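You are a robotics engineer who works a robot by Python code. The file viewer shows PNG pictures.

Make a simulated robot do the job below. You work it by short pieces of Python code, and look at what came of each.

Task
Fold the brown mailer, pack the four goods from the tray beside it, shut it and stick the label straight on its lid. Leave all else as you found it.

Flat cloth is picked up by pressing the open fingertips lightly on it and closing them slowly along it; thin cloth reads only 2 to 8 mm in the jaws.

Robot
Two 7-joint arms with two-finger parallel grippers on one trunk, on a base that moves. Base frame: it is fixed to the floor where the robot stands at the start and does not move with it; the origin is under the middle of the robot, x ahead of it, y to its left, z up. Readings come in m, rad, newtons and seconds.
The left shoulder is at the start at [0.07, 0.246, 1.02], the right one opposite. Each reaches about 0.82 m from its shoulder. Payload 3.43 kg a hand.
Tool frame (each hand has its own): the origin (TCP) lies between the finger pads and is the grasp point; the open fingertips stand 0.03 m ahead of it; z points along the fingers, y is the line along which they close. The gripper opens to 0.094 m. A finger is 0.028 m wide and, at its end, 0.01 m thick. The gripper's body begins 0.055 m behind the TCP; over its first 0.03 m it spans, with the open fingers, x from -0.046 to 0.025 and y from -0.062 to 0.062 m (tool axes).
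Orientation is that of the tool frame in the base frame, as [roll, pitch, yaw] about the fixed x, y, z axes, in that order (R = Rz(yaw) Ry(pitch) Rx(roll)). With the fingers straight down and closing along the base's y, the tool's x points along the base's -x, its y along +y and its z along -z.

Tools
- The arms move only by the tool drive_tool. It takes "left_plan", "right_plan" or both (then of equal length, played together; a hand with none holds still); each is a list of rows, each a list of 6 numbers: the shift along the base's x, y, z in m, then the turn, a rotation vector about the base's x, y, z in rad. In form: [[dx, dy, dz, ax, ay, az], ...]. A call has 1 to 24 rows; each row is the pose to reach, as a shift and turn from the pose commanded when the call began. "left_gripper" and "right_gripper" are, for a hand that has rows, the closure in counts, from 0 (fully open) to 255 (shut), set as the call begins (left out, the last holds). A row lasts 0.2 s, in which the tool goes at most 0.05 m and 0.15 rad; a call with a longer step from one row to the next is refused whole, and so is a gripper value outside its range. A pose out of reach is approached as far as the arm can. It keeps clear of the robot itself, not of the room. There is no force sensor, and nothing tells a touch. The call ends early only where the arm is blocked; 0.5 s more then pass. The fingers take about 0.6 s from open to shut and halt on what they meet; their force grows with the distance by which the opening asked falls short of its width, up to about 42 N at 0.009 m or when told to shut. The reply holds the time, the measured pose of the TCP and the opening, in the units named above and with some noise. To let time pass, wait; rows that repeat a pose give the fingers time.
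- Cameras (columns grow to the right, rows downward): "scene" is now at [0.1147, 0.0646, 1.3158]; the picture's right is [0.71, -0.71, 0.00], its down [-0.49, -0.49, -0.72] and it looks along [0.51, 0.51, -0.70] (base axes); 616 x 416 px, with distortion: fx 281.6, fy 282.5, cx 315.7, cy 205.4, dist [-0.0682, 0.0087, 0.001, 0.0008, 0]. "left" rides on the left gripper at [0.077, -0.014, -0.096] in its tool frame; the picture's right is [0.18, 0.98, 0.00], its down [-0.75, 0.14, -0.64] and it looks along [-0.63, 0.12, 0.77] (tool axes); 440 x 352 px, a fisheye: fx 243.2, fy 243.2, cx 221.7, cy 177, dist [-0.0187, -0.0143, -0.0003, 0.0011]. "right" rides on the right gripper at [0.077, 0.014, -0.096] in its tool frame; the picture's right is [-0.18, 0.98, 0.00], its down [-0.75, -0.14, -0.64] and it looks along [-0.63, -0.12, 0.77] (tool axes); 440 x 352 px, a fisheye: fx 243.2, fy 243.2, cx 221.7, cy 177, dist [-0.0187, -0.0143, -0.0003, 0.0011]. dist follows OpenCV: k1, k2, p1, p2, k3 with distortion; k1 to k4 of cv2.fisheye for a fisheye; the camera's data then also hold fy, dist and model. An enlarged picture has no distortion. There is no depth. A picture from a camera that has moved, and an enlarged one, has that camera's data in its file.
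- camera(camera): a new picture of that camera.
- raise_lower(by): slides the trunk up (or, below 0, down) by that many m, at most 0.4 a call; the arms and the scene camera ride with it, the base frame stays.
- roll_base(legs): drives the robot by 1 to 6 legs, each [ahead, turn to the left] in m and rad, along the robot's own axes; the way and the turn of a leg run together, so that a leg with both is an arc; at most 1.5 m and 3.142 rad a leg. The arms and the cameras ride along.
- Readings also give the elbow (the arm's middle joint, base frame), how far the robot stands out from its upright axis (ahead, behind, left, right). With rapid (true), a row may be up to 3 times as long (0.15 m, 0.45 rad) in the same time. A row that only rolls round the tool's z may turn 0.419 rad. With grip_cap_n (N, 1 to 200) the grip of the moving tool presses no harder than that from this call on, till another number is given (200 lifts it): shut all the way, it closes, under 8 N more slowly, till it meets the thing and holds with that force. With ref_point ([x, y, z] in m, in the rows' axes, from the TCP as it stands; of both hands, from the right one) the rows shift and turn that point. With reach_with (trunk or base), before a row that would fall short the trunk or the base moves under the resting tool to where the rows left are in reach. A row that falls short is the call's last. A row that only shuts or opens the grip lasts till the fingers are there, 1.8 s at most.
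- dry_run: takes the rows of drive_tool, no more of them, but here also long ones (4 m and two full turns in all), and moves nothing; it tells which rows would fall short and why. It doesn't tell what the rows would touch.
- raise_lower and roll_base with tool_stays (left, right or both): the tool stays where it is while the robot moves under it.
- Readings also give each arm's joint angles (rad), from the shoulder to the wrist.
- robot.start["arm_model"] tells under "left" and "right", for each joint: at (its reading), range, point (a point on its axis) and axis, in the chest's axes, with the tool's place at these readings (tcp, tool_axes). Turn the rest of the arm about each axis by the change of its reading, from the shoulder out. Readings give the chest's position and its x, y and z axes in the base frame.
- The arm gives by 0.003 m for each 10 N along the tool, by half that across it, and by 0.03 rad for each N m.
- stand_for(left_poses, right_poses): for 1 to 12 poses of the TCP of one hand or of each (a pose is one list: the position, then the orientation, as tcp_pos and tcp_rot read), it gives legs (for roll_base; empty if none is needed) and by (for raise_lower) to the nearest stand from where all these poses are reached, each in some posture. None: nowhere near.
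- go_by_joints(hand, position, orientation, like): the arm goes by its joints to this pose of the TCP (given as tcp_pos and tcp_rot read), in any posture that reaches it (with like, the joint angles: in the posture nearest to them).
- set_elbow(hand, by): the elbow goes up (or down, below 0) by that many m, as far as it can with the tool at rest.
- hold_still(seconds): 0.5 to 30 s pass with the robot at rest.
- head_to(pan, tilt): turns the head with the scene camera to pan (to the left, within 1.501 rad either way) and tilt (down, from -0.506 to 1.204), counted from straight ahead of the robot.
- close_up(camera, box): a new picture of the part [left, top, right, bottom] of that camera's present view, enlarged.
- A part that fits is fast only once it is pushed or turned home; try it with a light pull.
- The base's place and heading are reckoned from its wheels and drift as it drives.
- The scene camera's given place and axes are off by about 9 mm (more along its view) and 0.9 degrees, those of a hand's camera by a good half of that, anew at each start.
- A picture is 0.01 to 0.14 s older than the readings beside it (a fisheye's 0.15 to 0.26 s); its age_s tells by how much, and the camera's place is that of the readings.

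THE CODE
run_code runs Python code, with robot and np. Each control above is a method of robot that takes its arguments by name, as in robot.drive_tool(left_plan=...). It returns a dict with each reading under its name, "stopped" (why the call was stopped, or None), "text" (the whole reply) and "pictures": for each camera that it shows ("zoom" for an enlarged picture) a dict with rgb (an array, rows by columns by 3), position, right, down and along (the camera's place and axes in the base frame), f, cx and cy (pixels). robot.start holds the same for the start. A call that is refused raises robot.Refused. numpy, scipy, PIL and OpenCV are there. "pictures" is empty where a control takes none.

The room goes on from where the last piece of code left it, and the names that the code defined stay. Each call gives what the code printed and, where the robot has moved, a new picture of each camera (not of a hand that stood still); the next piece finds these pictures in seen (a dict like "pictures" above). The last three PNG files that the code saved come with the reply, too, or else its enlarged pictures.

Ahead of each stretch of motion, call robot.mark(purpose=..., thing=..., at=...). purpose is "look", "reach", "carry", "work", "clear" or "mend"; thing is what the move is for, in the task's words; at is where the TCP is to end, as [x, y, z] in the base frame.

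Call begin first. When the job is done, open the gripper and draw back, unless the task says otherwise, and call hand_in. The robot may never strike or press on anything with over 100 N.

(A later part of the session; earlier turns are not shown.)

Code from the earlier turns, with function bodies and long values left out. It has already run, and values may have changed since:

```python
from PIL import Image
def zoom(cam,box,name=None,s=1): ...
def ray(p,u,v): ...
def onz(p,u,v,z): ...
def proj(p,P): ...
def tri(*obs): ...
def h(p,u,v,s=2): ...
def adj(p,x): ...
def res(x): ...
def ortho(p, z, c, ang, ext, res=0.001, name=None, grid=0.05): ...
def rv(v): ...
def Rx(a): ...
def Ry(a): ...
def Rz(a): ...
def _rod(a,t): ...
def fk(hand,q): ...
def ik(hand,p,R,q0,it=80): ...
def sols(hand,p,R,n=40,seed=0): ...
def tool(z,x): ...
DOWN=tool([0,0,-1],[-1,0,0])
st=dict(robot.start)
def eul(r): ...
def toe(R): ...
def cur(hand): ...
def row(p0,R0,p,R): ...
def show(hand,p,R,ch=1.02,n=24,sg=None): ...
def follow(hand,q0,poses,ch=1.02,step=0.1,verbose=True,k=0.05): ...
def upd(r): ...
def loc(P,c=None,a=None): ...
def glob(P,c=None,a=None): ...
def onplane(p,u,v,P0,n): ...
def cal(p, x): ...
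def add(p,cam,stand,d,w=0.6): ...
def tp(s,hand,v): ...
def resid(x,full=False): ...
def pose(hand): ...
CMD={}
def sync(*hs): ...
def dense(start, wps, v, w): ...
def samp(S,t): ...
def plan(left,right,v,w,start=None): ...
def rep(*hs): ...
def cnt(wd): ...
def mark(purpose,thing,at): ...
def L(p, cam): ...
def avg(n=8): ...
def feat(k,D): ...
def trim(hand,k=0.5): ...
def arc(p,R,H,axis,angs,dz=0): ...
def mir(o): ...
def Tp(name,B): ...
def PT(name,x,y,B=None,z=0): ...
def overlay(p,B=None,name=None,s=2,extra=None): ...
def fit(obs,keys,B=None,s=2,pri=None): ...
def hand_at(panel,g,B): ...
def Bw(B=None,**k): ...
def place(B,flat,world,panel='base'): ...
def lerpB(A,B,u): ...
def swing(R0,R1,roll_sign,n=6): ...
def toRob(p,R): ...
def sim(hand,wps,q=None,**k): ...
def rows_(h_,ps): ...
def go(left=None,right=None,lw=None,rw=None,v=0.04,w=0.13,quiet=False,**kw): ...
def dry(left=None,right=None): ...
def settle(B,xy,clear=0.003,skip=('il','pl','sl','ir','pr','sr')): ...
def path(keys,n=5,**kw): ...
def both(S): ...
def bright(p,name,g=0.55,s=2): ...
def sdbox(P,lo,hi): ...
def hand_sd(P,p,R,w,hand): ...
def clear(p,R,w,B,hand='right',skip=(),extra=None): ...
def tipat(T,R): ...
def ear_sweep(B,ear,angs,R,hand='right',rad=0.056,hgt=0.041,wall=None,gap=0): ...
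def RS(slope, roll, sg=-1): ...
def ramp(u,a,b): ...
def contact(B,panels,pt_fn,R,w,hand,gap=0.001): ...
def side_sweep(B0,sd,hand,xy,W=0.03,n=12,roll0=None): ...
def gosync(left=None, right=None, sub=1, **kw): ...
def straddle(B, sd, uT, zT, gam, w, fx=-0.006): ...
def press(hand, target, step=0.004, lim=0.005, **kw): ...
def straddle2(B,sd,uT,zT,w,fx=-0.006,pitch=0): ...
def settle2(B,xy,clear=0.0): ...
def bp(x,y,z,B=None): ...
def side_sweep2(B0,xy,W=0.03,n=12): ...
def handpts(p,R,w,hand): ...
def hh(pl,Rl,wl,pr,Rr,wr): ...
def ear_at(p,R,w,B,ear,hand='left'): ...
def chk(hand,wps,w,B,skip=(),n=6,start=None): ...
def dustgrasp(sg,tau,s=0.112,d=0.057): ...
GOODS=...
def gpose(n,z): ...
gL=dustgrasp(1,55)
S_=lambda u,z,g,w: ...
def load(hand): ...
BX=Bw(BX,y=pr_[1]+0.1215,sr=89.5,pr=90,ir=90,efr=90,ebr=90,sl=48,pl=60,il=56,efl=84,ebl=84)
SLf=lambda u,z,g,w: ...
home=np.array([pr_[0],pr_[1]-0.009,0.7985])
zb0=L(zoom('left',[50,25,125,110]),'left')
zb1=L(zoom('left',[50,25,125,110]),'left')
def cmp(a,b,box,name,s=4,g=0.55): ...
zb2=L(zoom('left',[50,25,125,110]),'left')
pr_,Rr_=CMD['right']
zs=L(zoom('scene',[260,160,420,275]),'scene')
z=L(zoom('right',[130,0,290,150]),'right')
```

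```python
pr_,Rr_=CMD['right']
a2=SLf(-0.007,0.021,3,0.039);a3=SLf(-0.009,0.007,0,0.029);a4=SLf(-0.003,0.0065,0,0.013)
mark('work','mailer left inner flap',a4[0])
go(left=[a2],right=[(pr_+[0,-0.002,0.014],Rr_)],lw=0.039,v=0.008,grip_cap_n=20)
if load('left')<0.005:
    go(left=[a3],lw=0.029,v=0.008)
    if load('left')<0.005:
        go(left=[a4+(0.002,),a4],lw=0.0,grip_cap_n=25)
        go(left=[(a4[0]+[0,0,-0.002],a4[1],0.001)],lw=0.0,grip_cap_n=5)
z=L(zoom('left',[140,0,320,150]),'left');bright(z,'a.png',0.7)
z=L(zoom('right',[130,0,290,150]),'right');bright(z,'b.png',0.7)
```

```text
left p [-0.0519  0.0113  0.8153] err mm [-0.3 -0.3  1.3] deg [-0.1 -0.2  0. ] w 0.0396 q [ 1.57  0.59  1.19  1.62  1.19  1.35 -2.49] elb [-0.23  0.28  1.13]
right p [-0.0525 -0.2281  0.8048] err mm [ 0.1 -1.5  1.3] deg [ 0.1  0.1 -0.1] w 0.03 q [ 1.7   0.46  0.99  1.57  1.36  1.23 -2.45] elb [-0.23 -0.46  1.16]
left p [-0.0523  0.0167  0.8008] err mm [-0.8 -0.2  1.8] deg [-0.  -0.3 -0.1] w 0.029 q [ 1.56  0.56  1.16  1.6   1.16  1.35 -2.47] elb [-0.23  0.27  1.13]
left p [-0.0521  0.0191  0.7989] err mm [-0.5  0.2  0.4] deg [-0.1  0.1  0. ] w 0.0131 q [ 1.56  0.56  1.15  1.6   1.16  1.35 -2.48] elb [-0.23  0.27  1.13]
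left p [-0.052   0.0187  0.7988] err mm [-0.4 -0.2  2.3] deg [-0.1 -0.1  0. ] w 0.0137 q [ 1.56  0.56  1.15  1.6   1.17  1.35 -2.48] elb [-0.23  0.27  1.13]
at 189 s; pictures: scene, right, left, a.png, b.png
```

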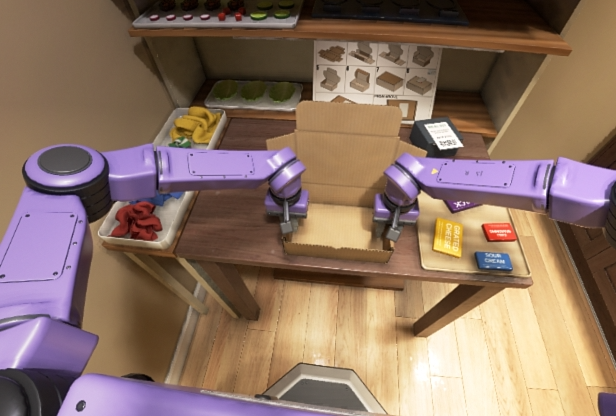

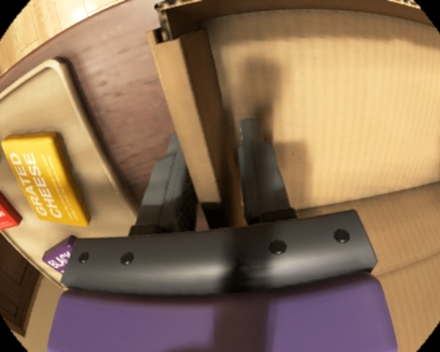

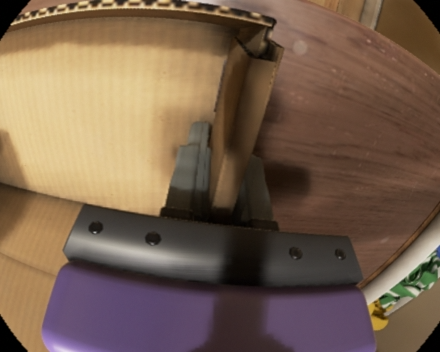

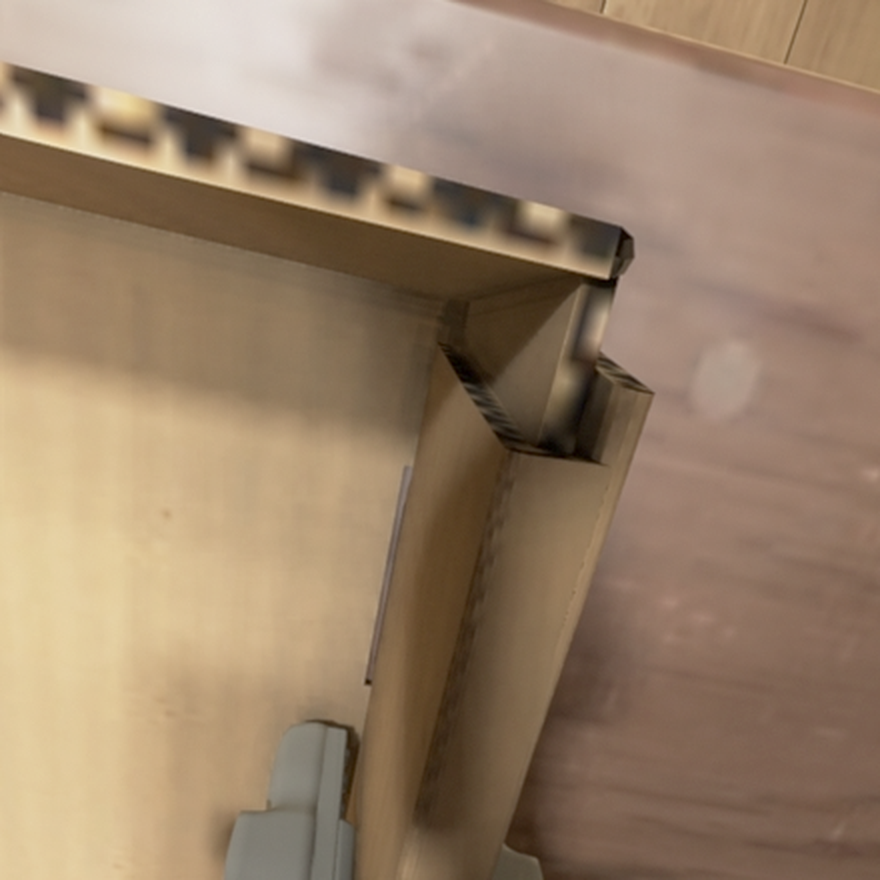

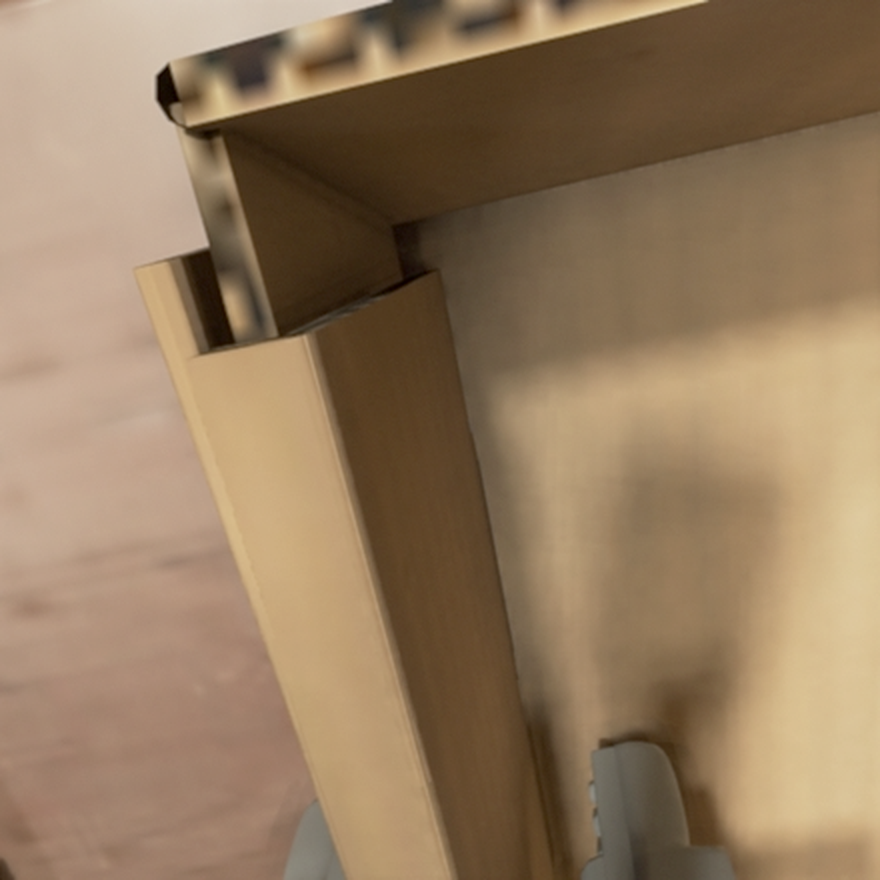

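```python
mark('clear','mailer left inner flap',CMD['left'][0])
go(left=[CMD['left']],lw=0.03)
z=L(zoom('left',[140,0,320,150]),'left');bright(z,'a.png',0.7)
z=L(zoom('right',[130,0,290,150]),'right');bright(z,'b.png',0.7)
zs=L(zoom('scene',[260,160,420,275]),'scene');overlay(zs,Bw(BX,sl=88,pl=90,il=90,efl=90,ebl=90),'c.png');
```

```text
left p [-0.0524  0.0184  0.7962] err mm [-0.8 -0.6 -0.3] deg [-0.2 -0.1  0. ] w 0.0298 q [ 1.56  0.56  1.15  1.6   1.16  1.35 -2.47] elb [-0.23  0.27  1.13]
at 190 s; pictures: scene, left, a.png, b.png, c.png
```

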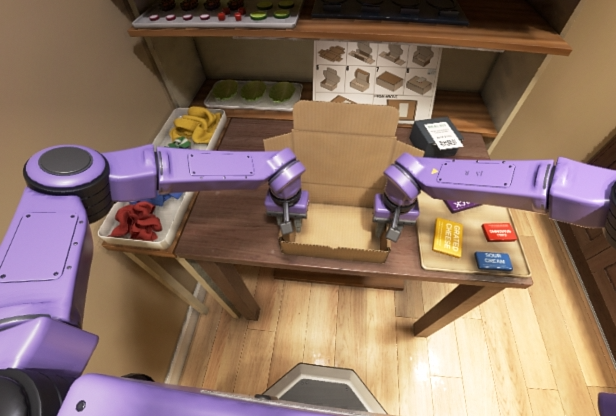

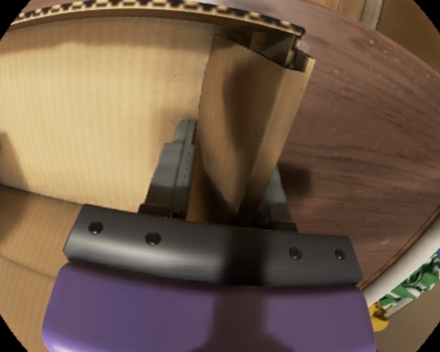

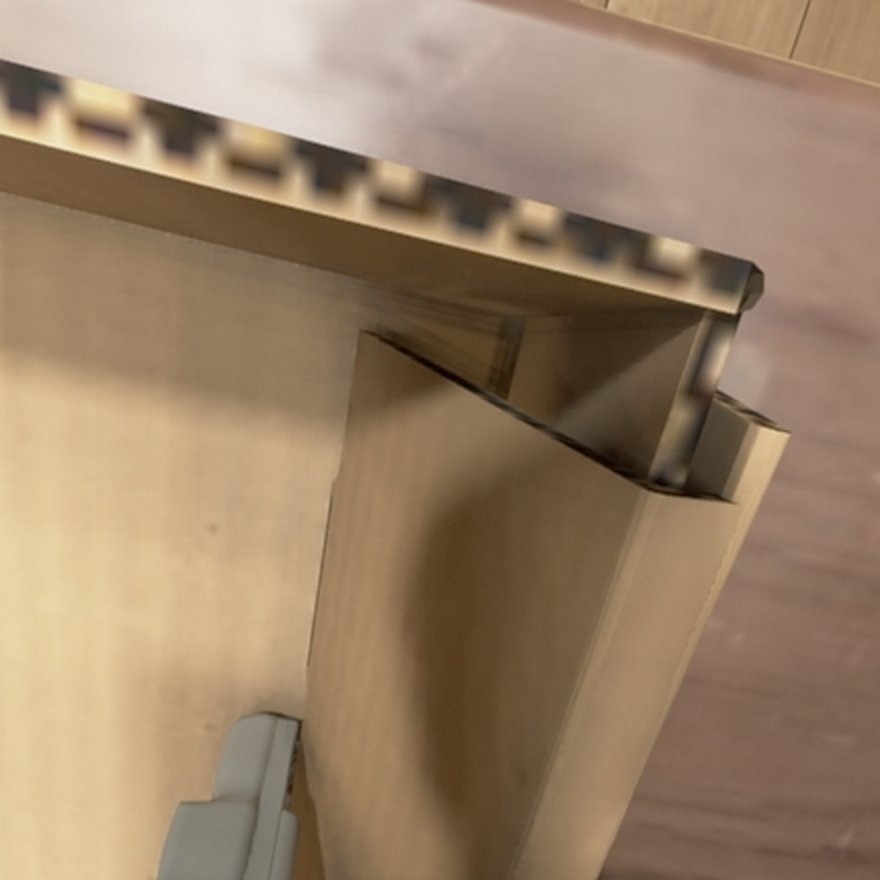

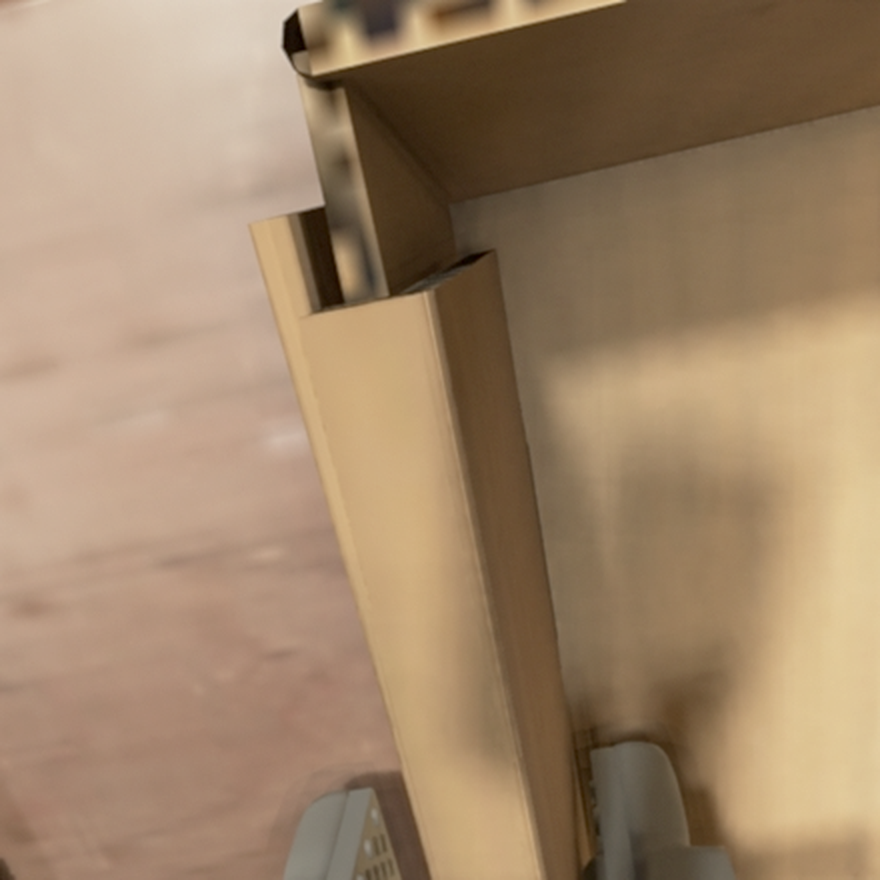

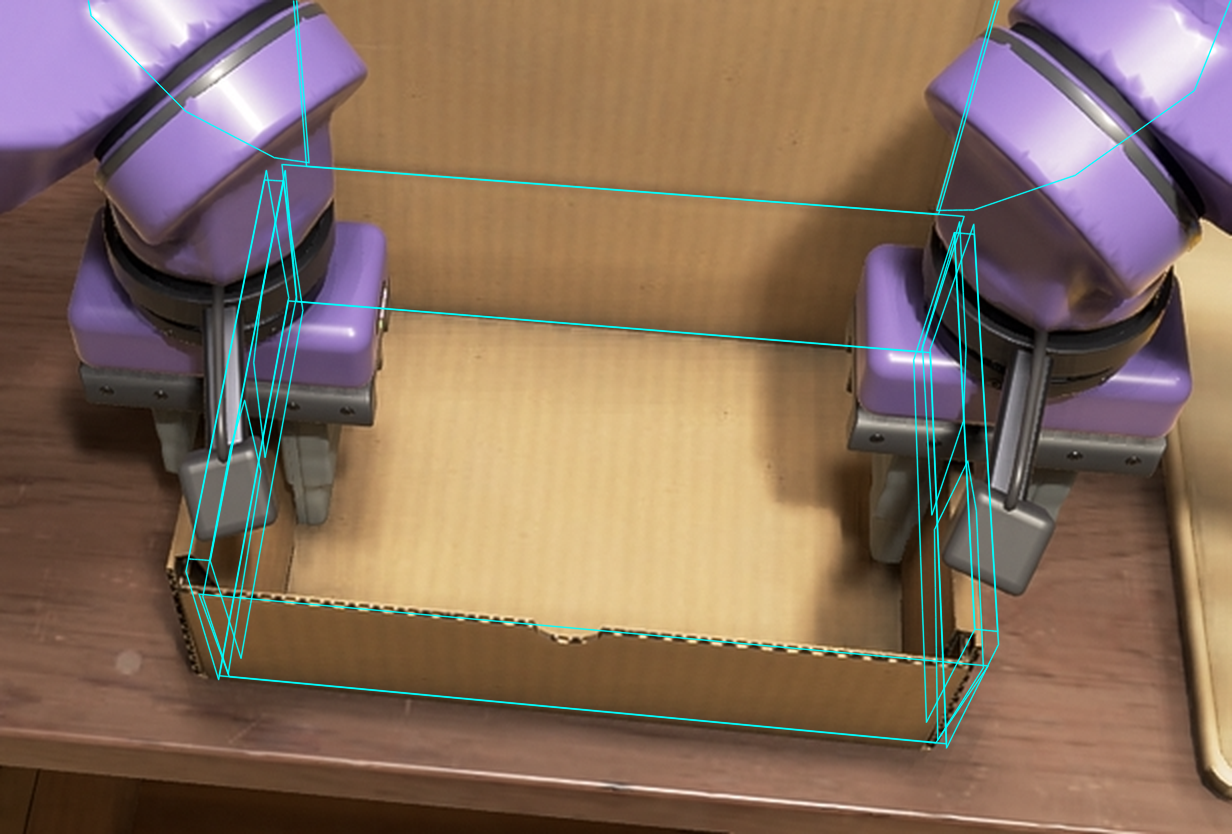

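```python
pl_,Rl_=CMD['left'];base_=np.array([pl_[0],pl_[1],0.0])
mark('mend','mailer left inner flap',base_+[0,0,0.7925])
go(left=[(base_+[0,0.002,0.8035],Rl_,0.004)],lw=0.0,grip_cap_n=14)
za=L(zoom('left',[140,0,320,150]),'left')
go(left=[(base_+[0,0.002,0.7918],Rl_,0.003)],lw=0.0,grip_cap_n=4)
zb=L(zoom('left',[140,0,320,150]),'left')
cmp(za,zb,(150,120,360,400),'a.png',s=3,g=0.7)
rep('right')
```

```text
left p [-0.0518  0.0204  0.8035] err mm [-0.2 -0.5  0. ] deg [-0.2 -0.1  0. ] w 0.0186 q [ 1.57  0.57  1.15  1.61  1.17  1.36 -2.48] elb [-0.23  0.27  1.13]
left p [-0.0507  0.0203  0.7926] err mm [ 0.9 -0.6  0.8] deg [-0.1  0.1  0. ] w 0.0136 q [ 1.55  0.56  1.15  1.58  1.17  1.34 -2.48] elb [-0.23  0.27  1.12]
right p [-0.0528 -0.228   0.8047] err mm [-0.1 -1.5  1.2] deg [ 0.   0.1 -0.1] w 0.03 q [ 1.7   0.46  0.99  1.57  1.36  1.23 -2.45] elb [-0.23 -0.46  1.16]
at 193 s; pictures: scene, left, a.png
```

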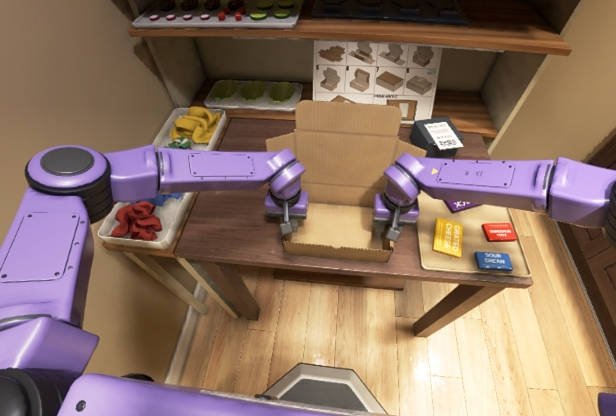

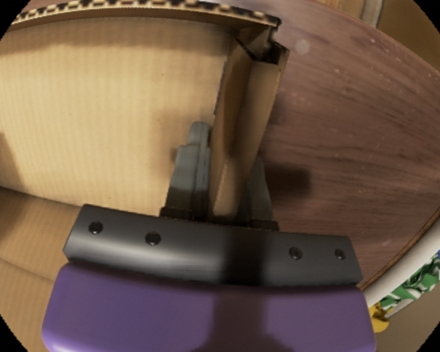

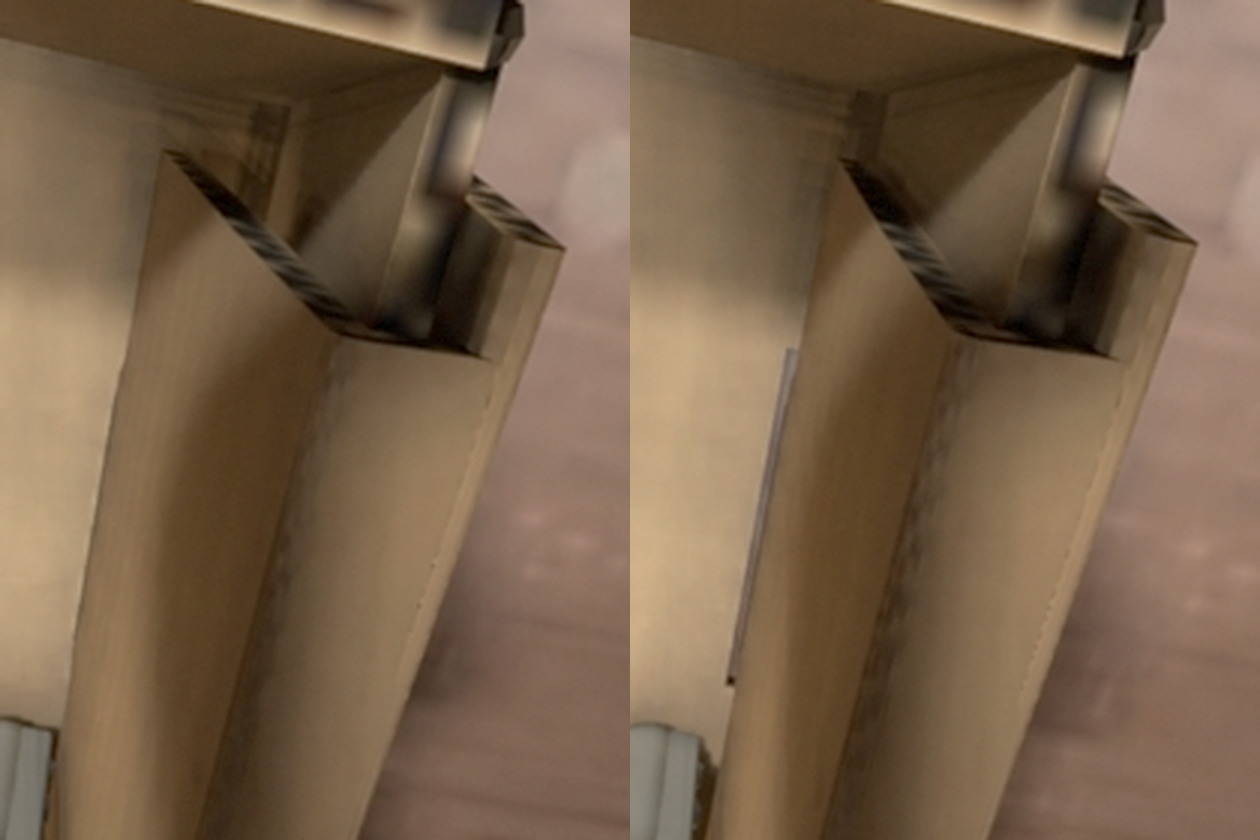

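```python
go(left=[CMD['left']],lw=0.0172)
za=L(zoom('left',[140,0,320,150]),'left')
cmp(zb,za,(150,120,360,400),'a.png',s=3,g=0.7)
```

```text
left p [-0.0508  0.0203  0.7923] err mm [ 0.8 -0.7  0.5] deg [-0.1  0.1  0. ] w 0.0176 q [ 1.55  0.56  1.15  1.58  1.17  1.34 -2.48] elb [-0.23  0.27  1.12]
at 193 s; pictures: scene, left, a.png
```

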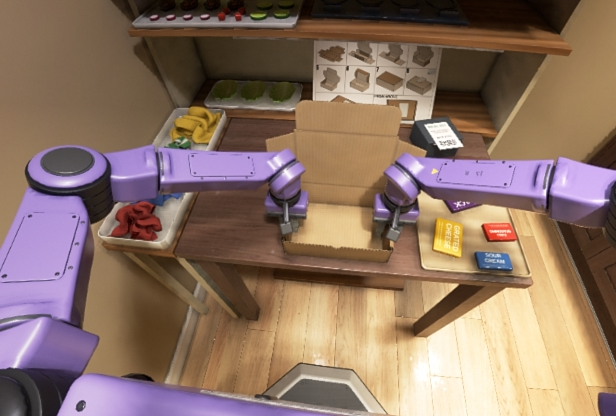

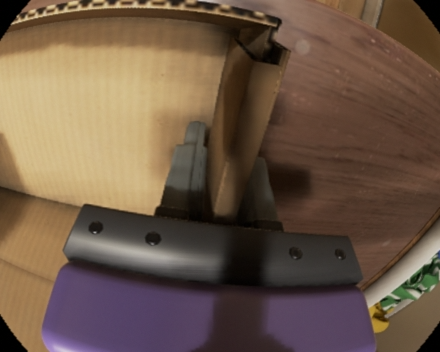

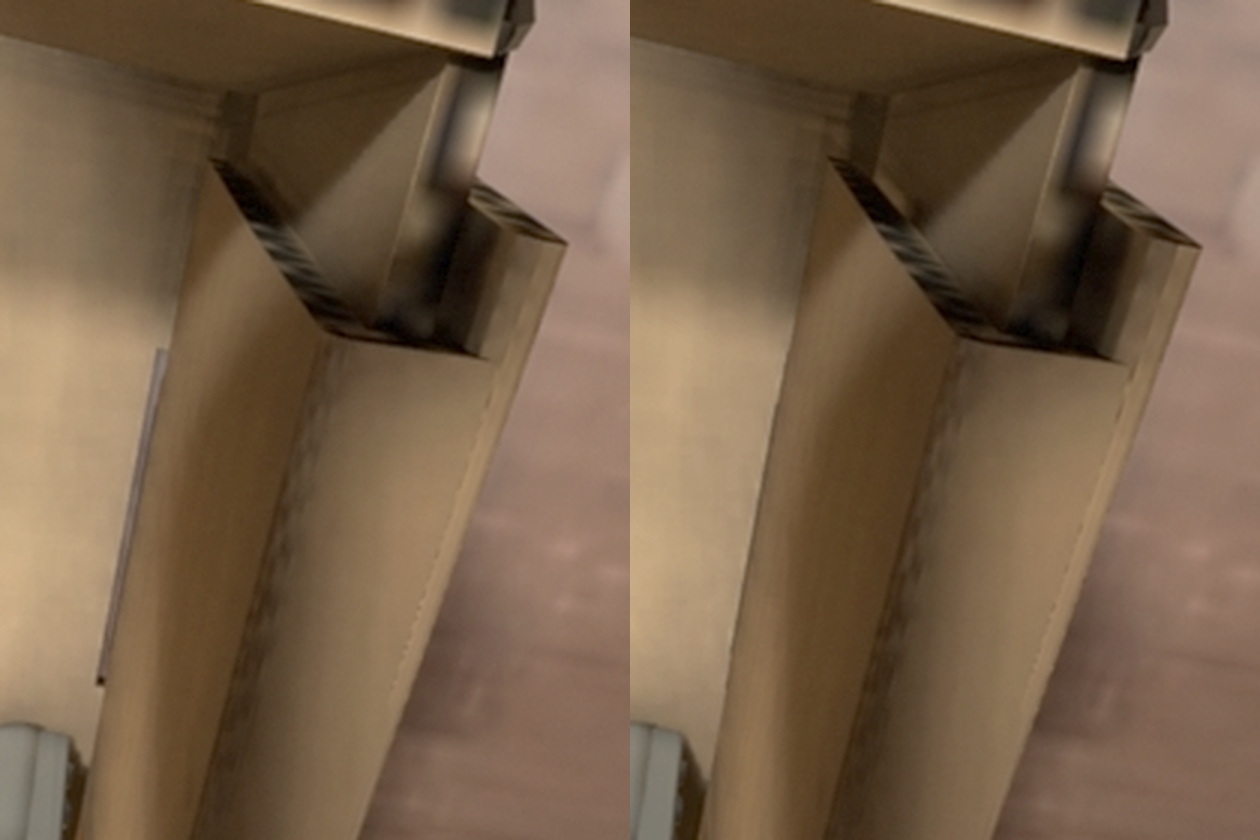

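```python
pl_,Rl_=CMD['left']
go(left=[(pl_+[0,0,0.004],Rl_)],lw=0.036)
zb=L(zoom('left',[140,0,320,150]),'left')
cmp(za,zb,(130,120,360,420),'a.png',s=3,g=0.7)
z=L(zoom('right',[130,0,290,150]),'right');bright(z,'b.png',0.7)
```

```text
left p [-0.0517  0.0204  0.7953] err mm [-0.1 -0.6 -0.5] deg [-0.1  0.1  0. ] w 0.0363 q [ 1.56  0.56  1.15  1.59  1.17  1.35 -2.48] elb [-0.23  0.27  1.12]
at 194 s; pictures: scene, left, a.png, b.png
```

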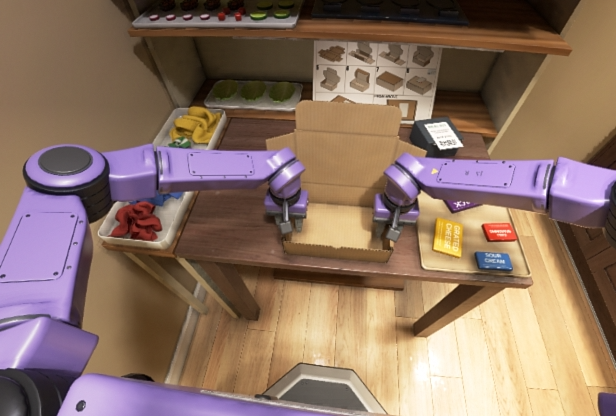

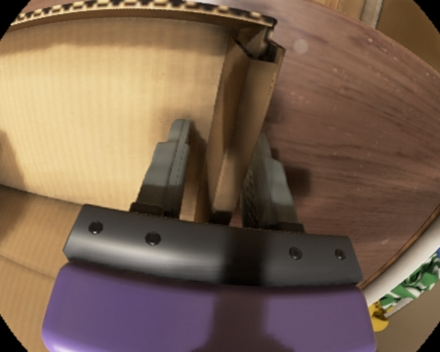

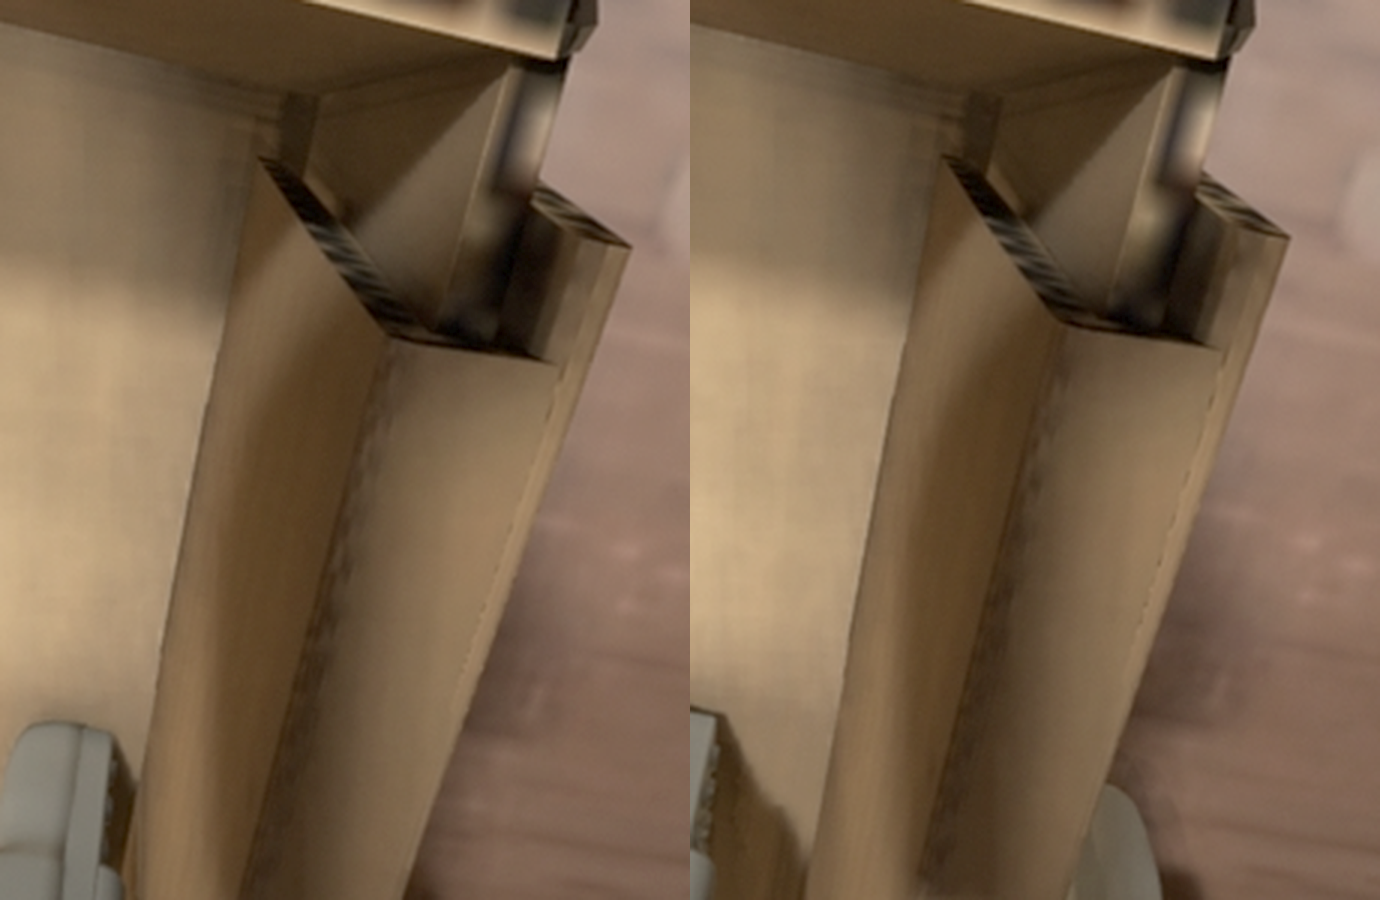

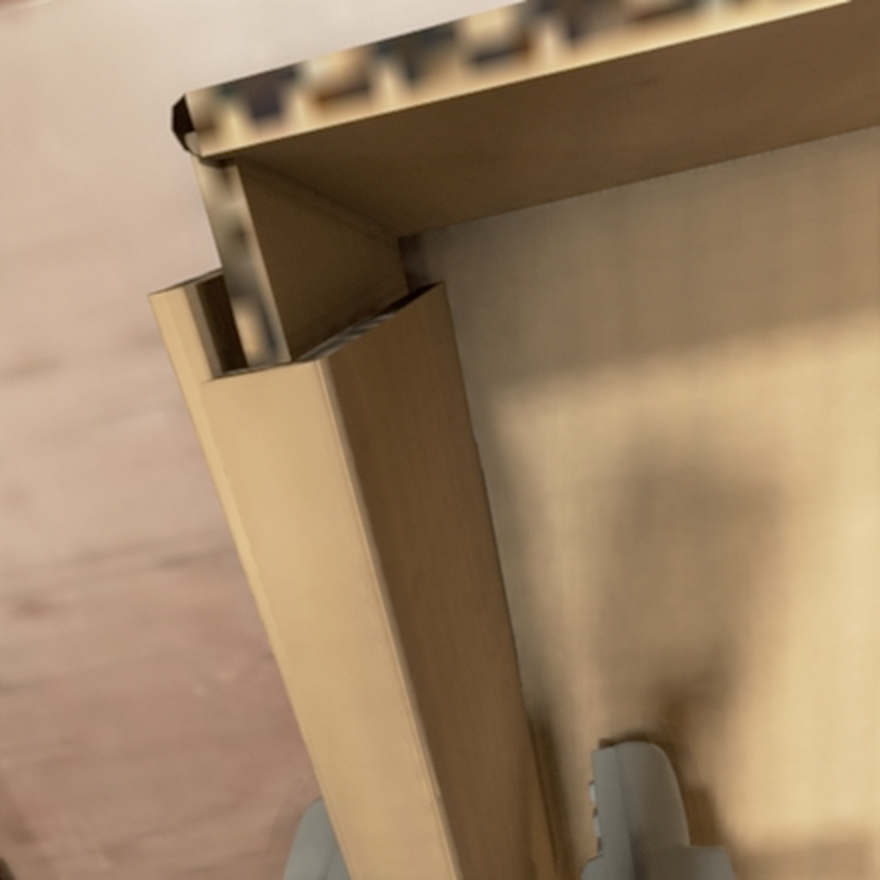

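```python
BX=Bw(BX,y=-0.101,sl=89,pl=90,il=90,efl=90,ebl=90,dl=1.5)
pL=hand_at('dl',gL,BX);preL=(pL[0]-0.055*pL[1][:,2],pL[1])
p,R=CMD['left'];Rs=swing(R,preL[1],0,3)
wl=[(p+[0,0.001,0.1],R),(np.array([-0.035,0.09,0.975]),Rs[0]),(np.array([0.005,0.12,1.01]),Rs[1]),preL]
p,R=CMD['right']
GOODS['cheese']['c']=(-0.048,-0.388)
wr=[(p+[0,0,0.088],R),(np.array([-0.05,-0.30,0.895]),Rz(-6)@DOWN),(np.array([-0.048,-0.378,0.862]),gpose('cheese',0)[1]),gpose('cheese',0.825),gpose('cheese',0.795)+(0.02,)]
mark('reach','grated cheese',wr[-1][0])
go(left=wl,right=wr,lw=0.04,rw=0.088,grip_cap_n=15)
zs=L(zoom('scene',[260,160,420,275]),'scene');overlay(zs,BX,'b.png');
```

```text
left p [0.0489 0.1103 1.0109] err mm [-0.1 -0.8 -2.1] deg [-0.   0.1  0.1] w 0.0404 q [ 1.7   0.79  1.44  1.18  1.76  1.66 -1.69] elb [-0.26  0.32  1.17]
right p [-0.0483 -0.3876  0.7955] err mm [-0.3  0.4  0.5] deg [-0.1  0.   0.4] w 0.088 q [ 1.75  0.81  0.87  1.61  1.37  1.18 -2.53] elb [-0.28 -0.55  1.16]
at 198 s; pictures: scene, right, left, b.png
```

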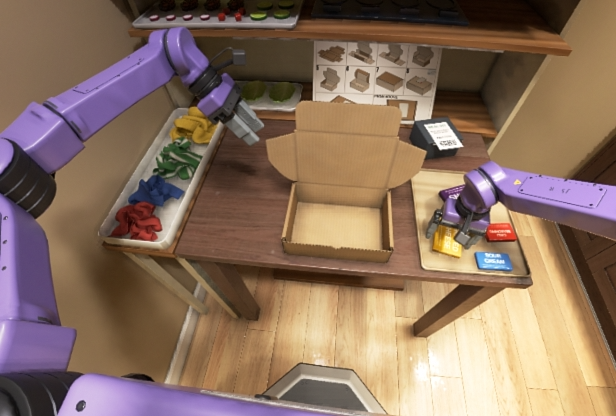

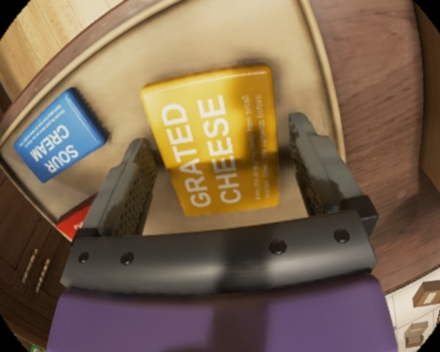

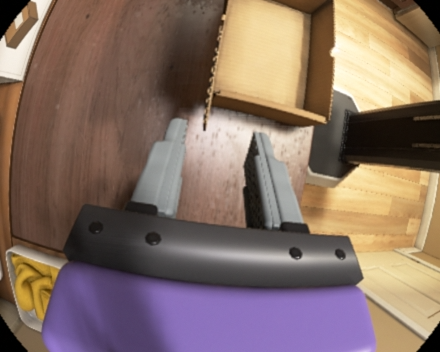

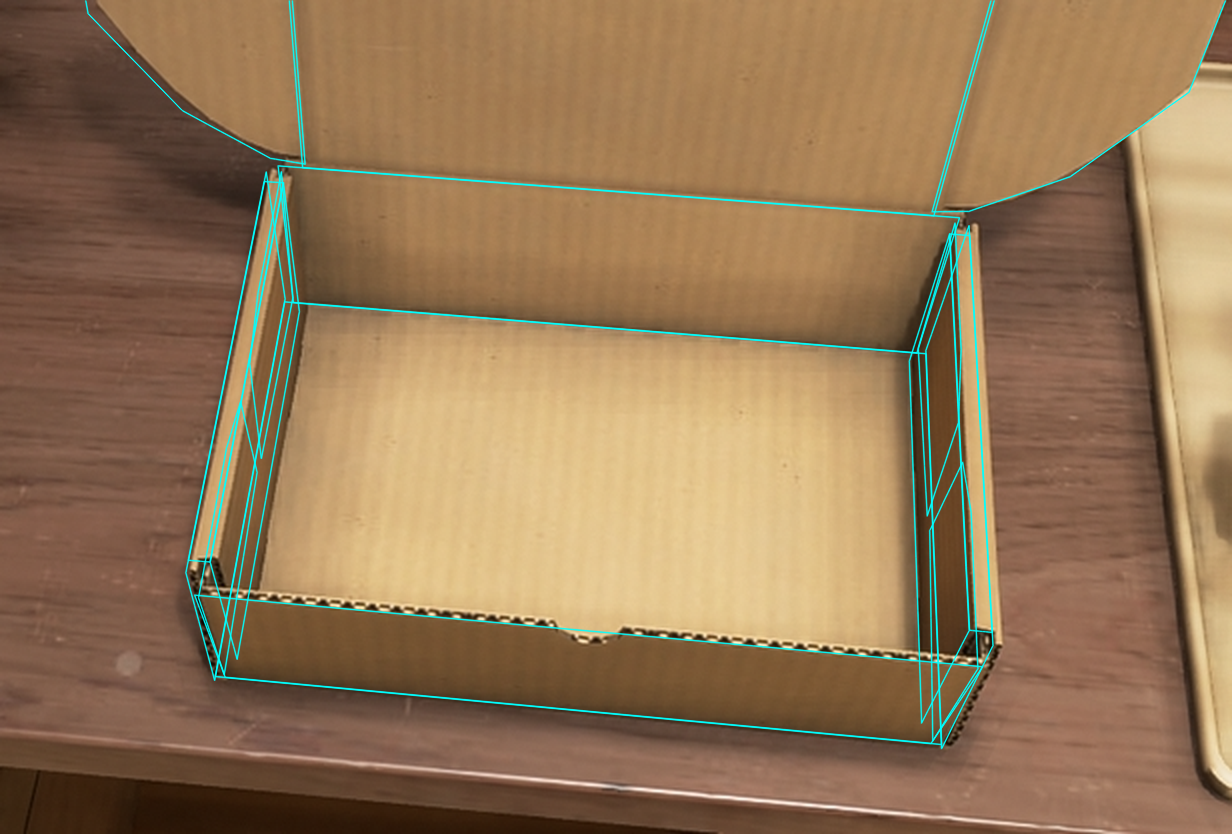

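```python
BX=Bw(BX,y=-0.103,yaw=0.1,x=-0.046)
def carry(name,bx,by,zp,Rp=DOWN,zc=0.897):
    p,R=CMD['right'];T=bp(bx,by,0);T[2]=zp;Rs=swing(R,Rp,0,4)
    mid=np.array([min(p[0],T[0])*0.5+T[0]*0.5,-0.275,zc])
    return [(p+[0,0,0.012],R,0.02),(np.array([p[0]+(mid[0]-p[0])*0.25,p[1]+(mid[1]-p[1])*0.25,0.862]),Rs[0]),(mid,Rs[2]),(np.array([T[0],min(T[1],-0.16),zc]),Rp)]+([(np.array([T[0],T[1],zp+0.045]),Rp)] if T[1]>-0.12 else [(np.array([T[0],T[1],zp+0.05]),Rp)])+[(T+[0,0,0.008],Rp,0.03),(T,Rp,0.012)]
wr=carry('cheese',0.011,0.047,0.7935)
chk('right',wr,0.069,BX)
mark('reach','grated cheese',CMD['right'][0])
go(right=[CMD['right']],rw=0.0,grip_cap_n=15)
if 0.06<st['right_width']<0.075:
    mark('carry','grated cheese',wr[-1][0])
    go(right=wr)
```

```text
[-0.048 -0.388  0.807] {}
[-0.0464 -0.3598  0.862 ] {}
[-0.0415 -0.275   0.897 ] {}
[-0.0351 -0.16    0.897 ] {}
[-0.0351 -0.056   0.8385] {}
[-0.0351 -0.056   0.8015] {}
[-0.0351 -0.056   0.7935] {'f:base': 2}
right p [-0.0478 -0.3873  0.7959] err mm [0.2 0.7 0.9] deg [-0.1  0.   0.4] w 0.0695 q [ 1.75  0.81  0.87  1.61  1.37  1.18 -2.53] elb [-0.28 -0.55  1.16]
right p [-0.0346 -0.0548  0.7954] err mm [0.4 1.2 1.9] deg [-0.1 -0.1  0. ] w 0.0694 q [ 1.56 -0.08  1.06  1.05  1.45  1.33 -2.45] elb [-0.21 -0.31  1.12]
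at 203 s; pictures: scene, right
```

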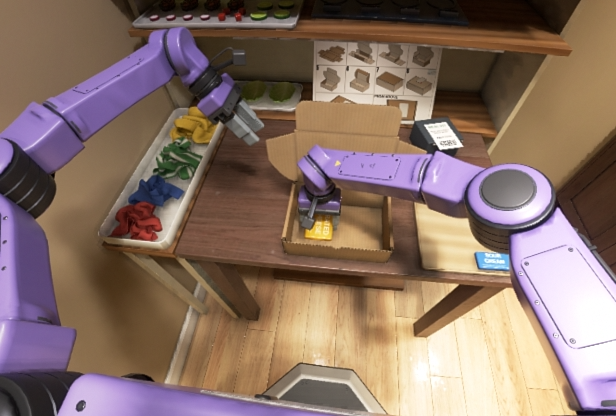

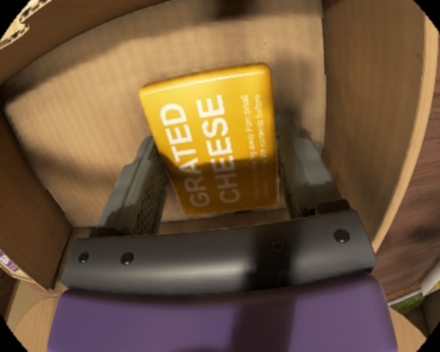

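```python
p,R=CMD['right'];gb=gpose('beans',0.826);Rs=swing(R,gb[1],0,4)
wr=[(p+[0,0,0.001],R,0.001),(p+[0,0,0.02],R,0.02),(np.array([p[0],p[1]-0.015,0.865]),R),(np.array([-0.04,-0.16,0.892]),R),(np.array([-0.04,-0.30,0.89]),Rs[0]),(np.array([0.0,-0.41,0.875]),Rs[2]),(np.array([0.075,-0.446,0.85]),gb[1]),gb]
chk('right',wr,0.094,BX);sim('right',wr[2:]+[gpose('beans',0.795)])
if dry(right=wr+[gpose('beans',0.795)]):
    mark('reach','black beans',gpose('beans',0.795)[0])
    go(right=wr,rw=0.094,v=0.045)
    zr=L(robot.camera(camera='right')['pictures']['right'],'right')
    ortho(zr,0.780,[0,0],0,[0.0,0.17,-0.53,-0.36],0.00025,'a.png')
```

```text
[-0.0351 -0.056   0.7945] {'f:base': 2}
[-0.0351 -0.056   0.8135] {'f:base': 6}
[-0.0351 -0.071   0.865 ] {}
[-0.04  -0.16   0.892] {}
[-0.04 -0.3   0.89] {}
[ 0.    -0.41   0.875] {'B:dr': 13}
[ 0.075 -0.446  0.85 ] {}
[ 0.085 -0.448  0.826] {}
   [ 1.7   0.02  1.11  1.21  1.46  1.42 -2.46] [ 0.36 -0.23  0.02] err 0.000 jump 0.05
   [ 1.81  0.31  1.09  1.49  1.44  1.41 -2.48] [ 0.35 -0.31  0.05] err 0.000 jump 0.07
   [ 1.89  0.67  0.98  1.67  1.41  1.38 -2.37] [ 0.3  -0.41  0.06] err 0.000 jump 0.05
   [ 1.85  0.79  0.94  1.46  1.43  1.39 -2.1 ] [ 0.29 -0.44  0.04] err 0.000 jump 0.04
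   [ 1.65  0.57  1.    0.9   1.56  1.43 -2.12] [ 0.33 -0.38  0.  ] err 0.000 jump 0.14
   [ 1.56  0.5   1.03  0.75  1.58  1.42 -2.18] [ 0.34 -0.36 -0.02] err 0.000 jump 0.08
   [ 1.48  0.45  1.05  0.66  1.59  1.38 -2.2 ] [ 0.34 -0.35 -0.04] err 0.000 jump 0.05
every row is in reach
right p [ 0.0856 -0.4509  0.8295] err mm [ 0.6 -2.9  3.5] deg [-0.1  0.1 -0.1] w 0.0939 q [ 1.57  0.49  1.    0.74  1.61  1.43 -2.2 ] elb [-0.24 -0.47  1.13]
at 207 s; pictures: scene, right, a.png
```

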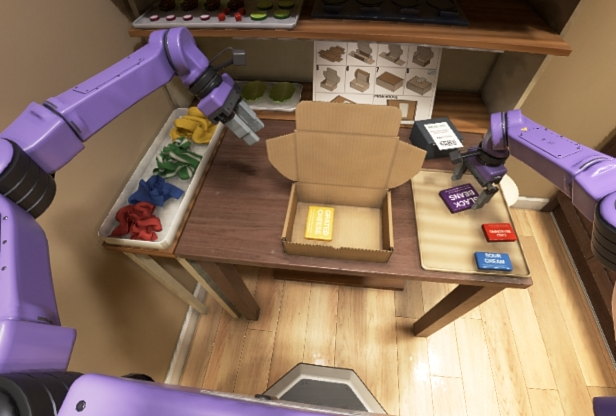

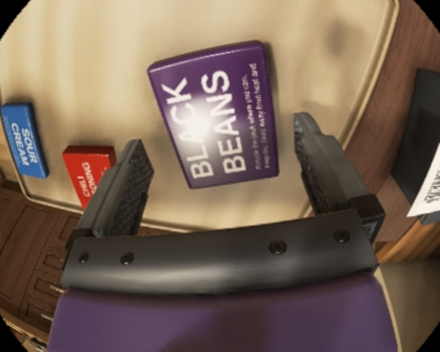

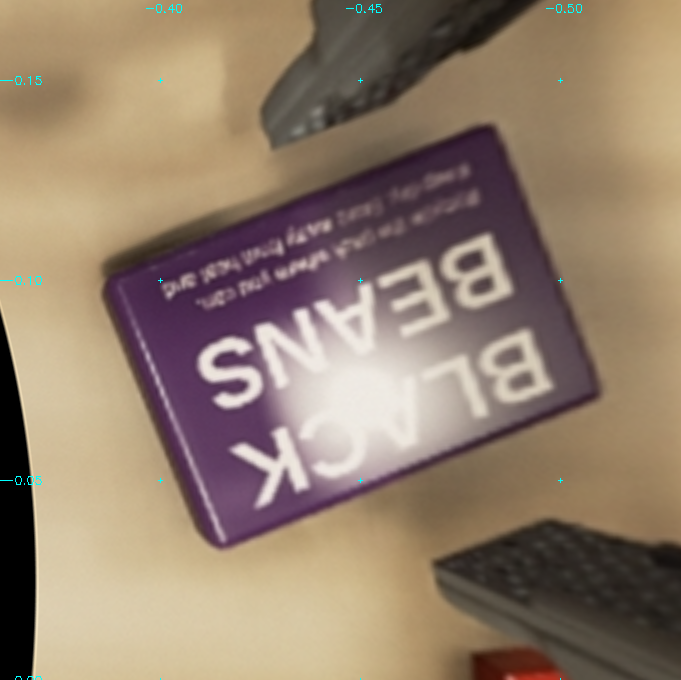

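```python
zlab_s=L(zoom('scene',[405,108,480,165],'a.png',2),'scene')
zlab_r=L(zoom('right',[350,60,440,240]),'right');bright(zlab_r,'b.png',0.7)
GOODS['beans']['c']=(0.0853,-0.4465)
g=gpose('beans',0.7932)
go(right=[g],v=0.017)
go(right=[CMD['right']],rw=0.0,grip_cap_n=18)
p,R=CMD['right'];Rs=swing(R,DOWN,0,4);T=bp(0.011,-0.046,0);T[2]=0.7915+(pose('right')[0][2]-0.7955)
wr=[(p+[0,0,0.015],R,0.02),(np.array([0.06,-0.44,0.85]),R),(np.array([-0.005,-0.405,0.885]),Rs[1]),(np.array([-0.04,-0.30,0.9]),Rs[2]),(np.array([T[0],-0.19,0.9]),DOWN),(np.array([T[0],T[1],0.882]),DOWN),(T+[0,0,0.01],DOWN,0.035),(T,DOWN,0.012)]
chk('right',wr,0.075,BX)
if 0.066<st['right_width']<0.082:
    mark('carry','black beans',wr[-1][0])
    go(right=wr)
```

```text
right p [ 0.0863 -0.4474  0.7965] err mm [ 1.  -0.9  3.3] deg [-0.2 -0.2  0.2] w 0.0938 q [ 1.49  0.44  1.02  0.64  1.62  1.38 -2.21] elb [-0.23 -0.46  1.1 ]
right p [ 0.0859 -0.4474  0.7964] err mm [ 0.6 -0.9  3.2] deg [-0.1 -0.1  0. ] w 0.0711 q [ 1.49  0.44  1.02  0.64  1.62  1.38 -2.22] elb [-0.23 -0.46  1.1 ]
[ 0.0853 -0.4465  0.8082] {}
[ 0.06 -0.44  0.85] {}
[-0.005 -0.405  0.885] {}
[-0.04 -0.3   0.9 ] {}
[-0.0349 -0.19    0.9   ] {}
[-0.0349 -0.149   0.882 ] {}
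[-0.0349 -0.149   0.8024] {}
[-0.0349 -0.149   0.7924] {'f:base': 0}
right p [-0.0341 -0.1505  0.7949] err mm [ 0.8 -1.5  2.5] deg [-0.1 -0.   0.2] w 0.0706 q [ 1.62  0.21  1.02  1.33  1.42  1.25 -2.45] elb [-0.21 -0.39  1.14]
at 213 s; pictures: scene, right, a.png, b.png
```

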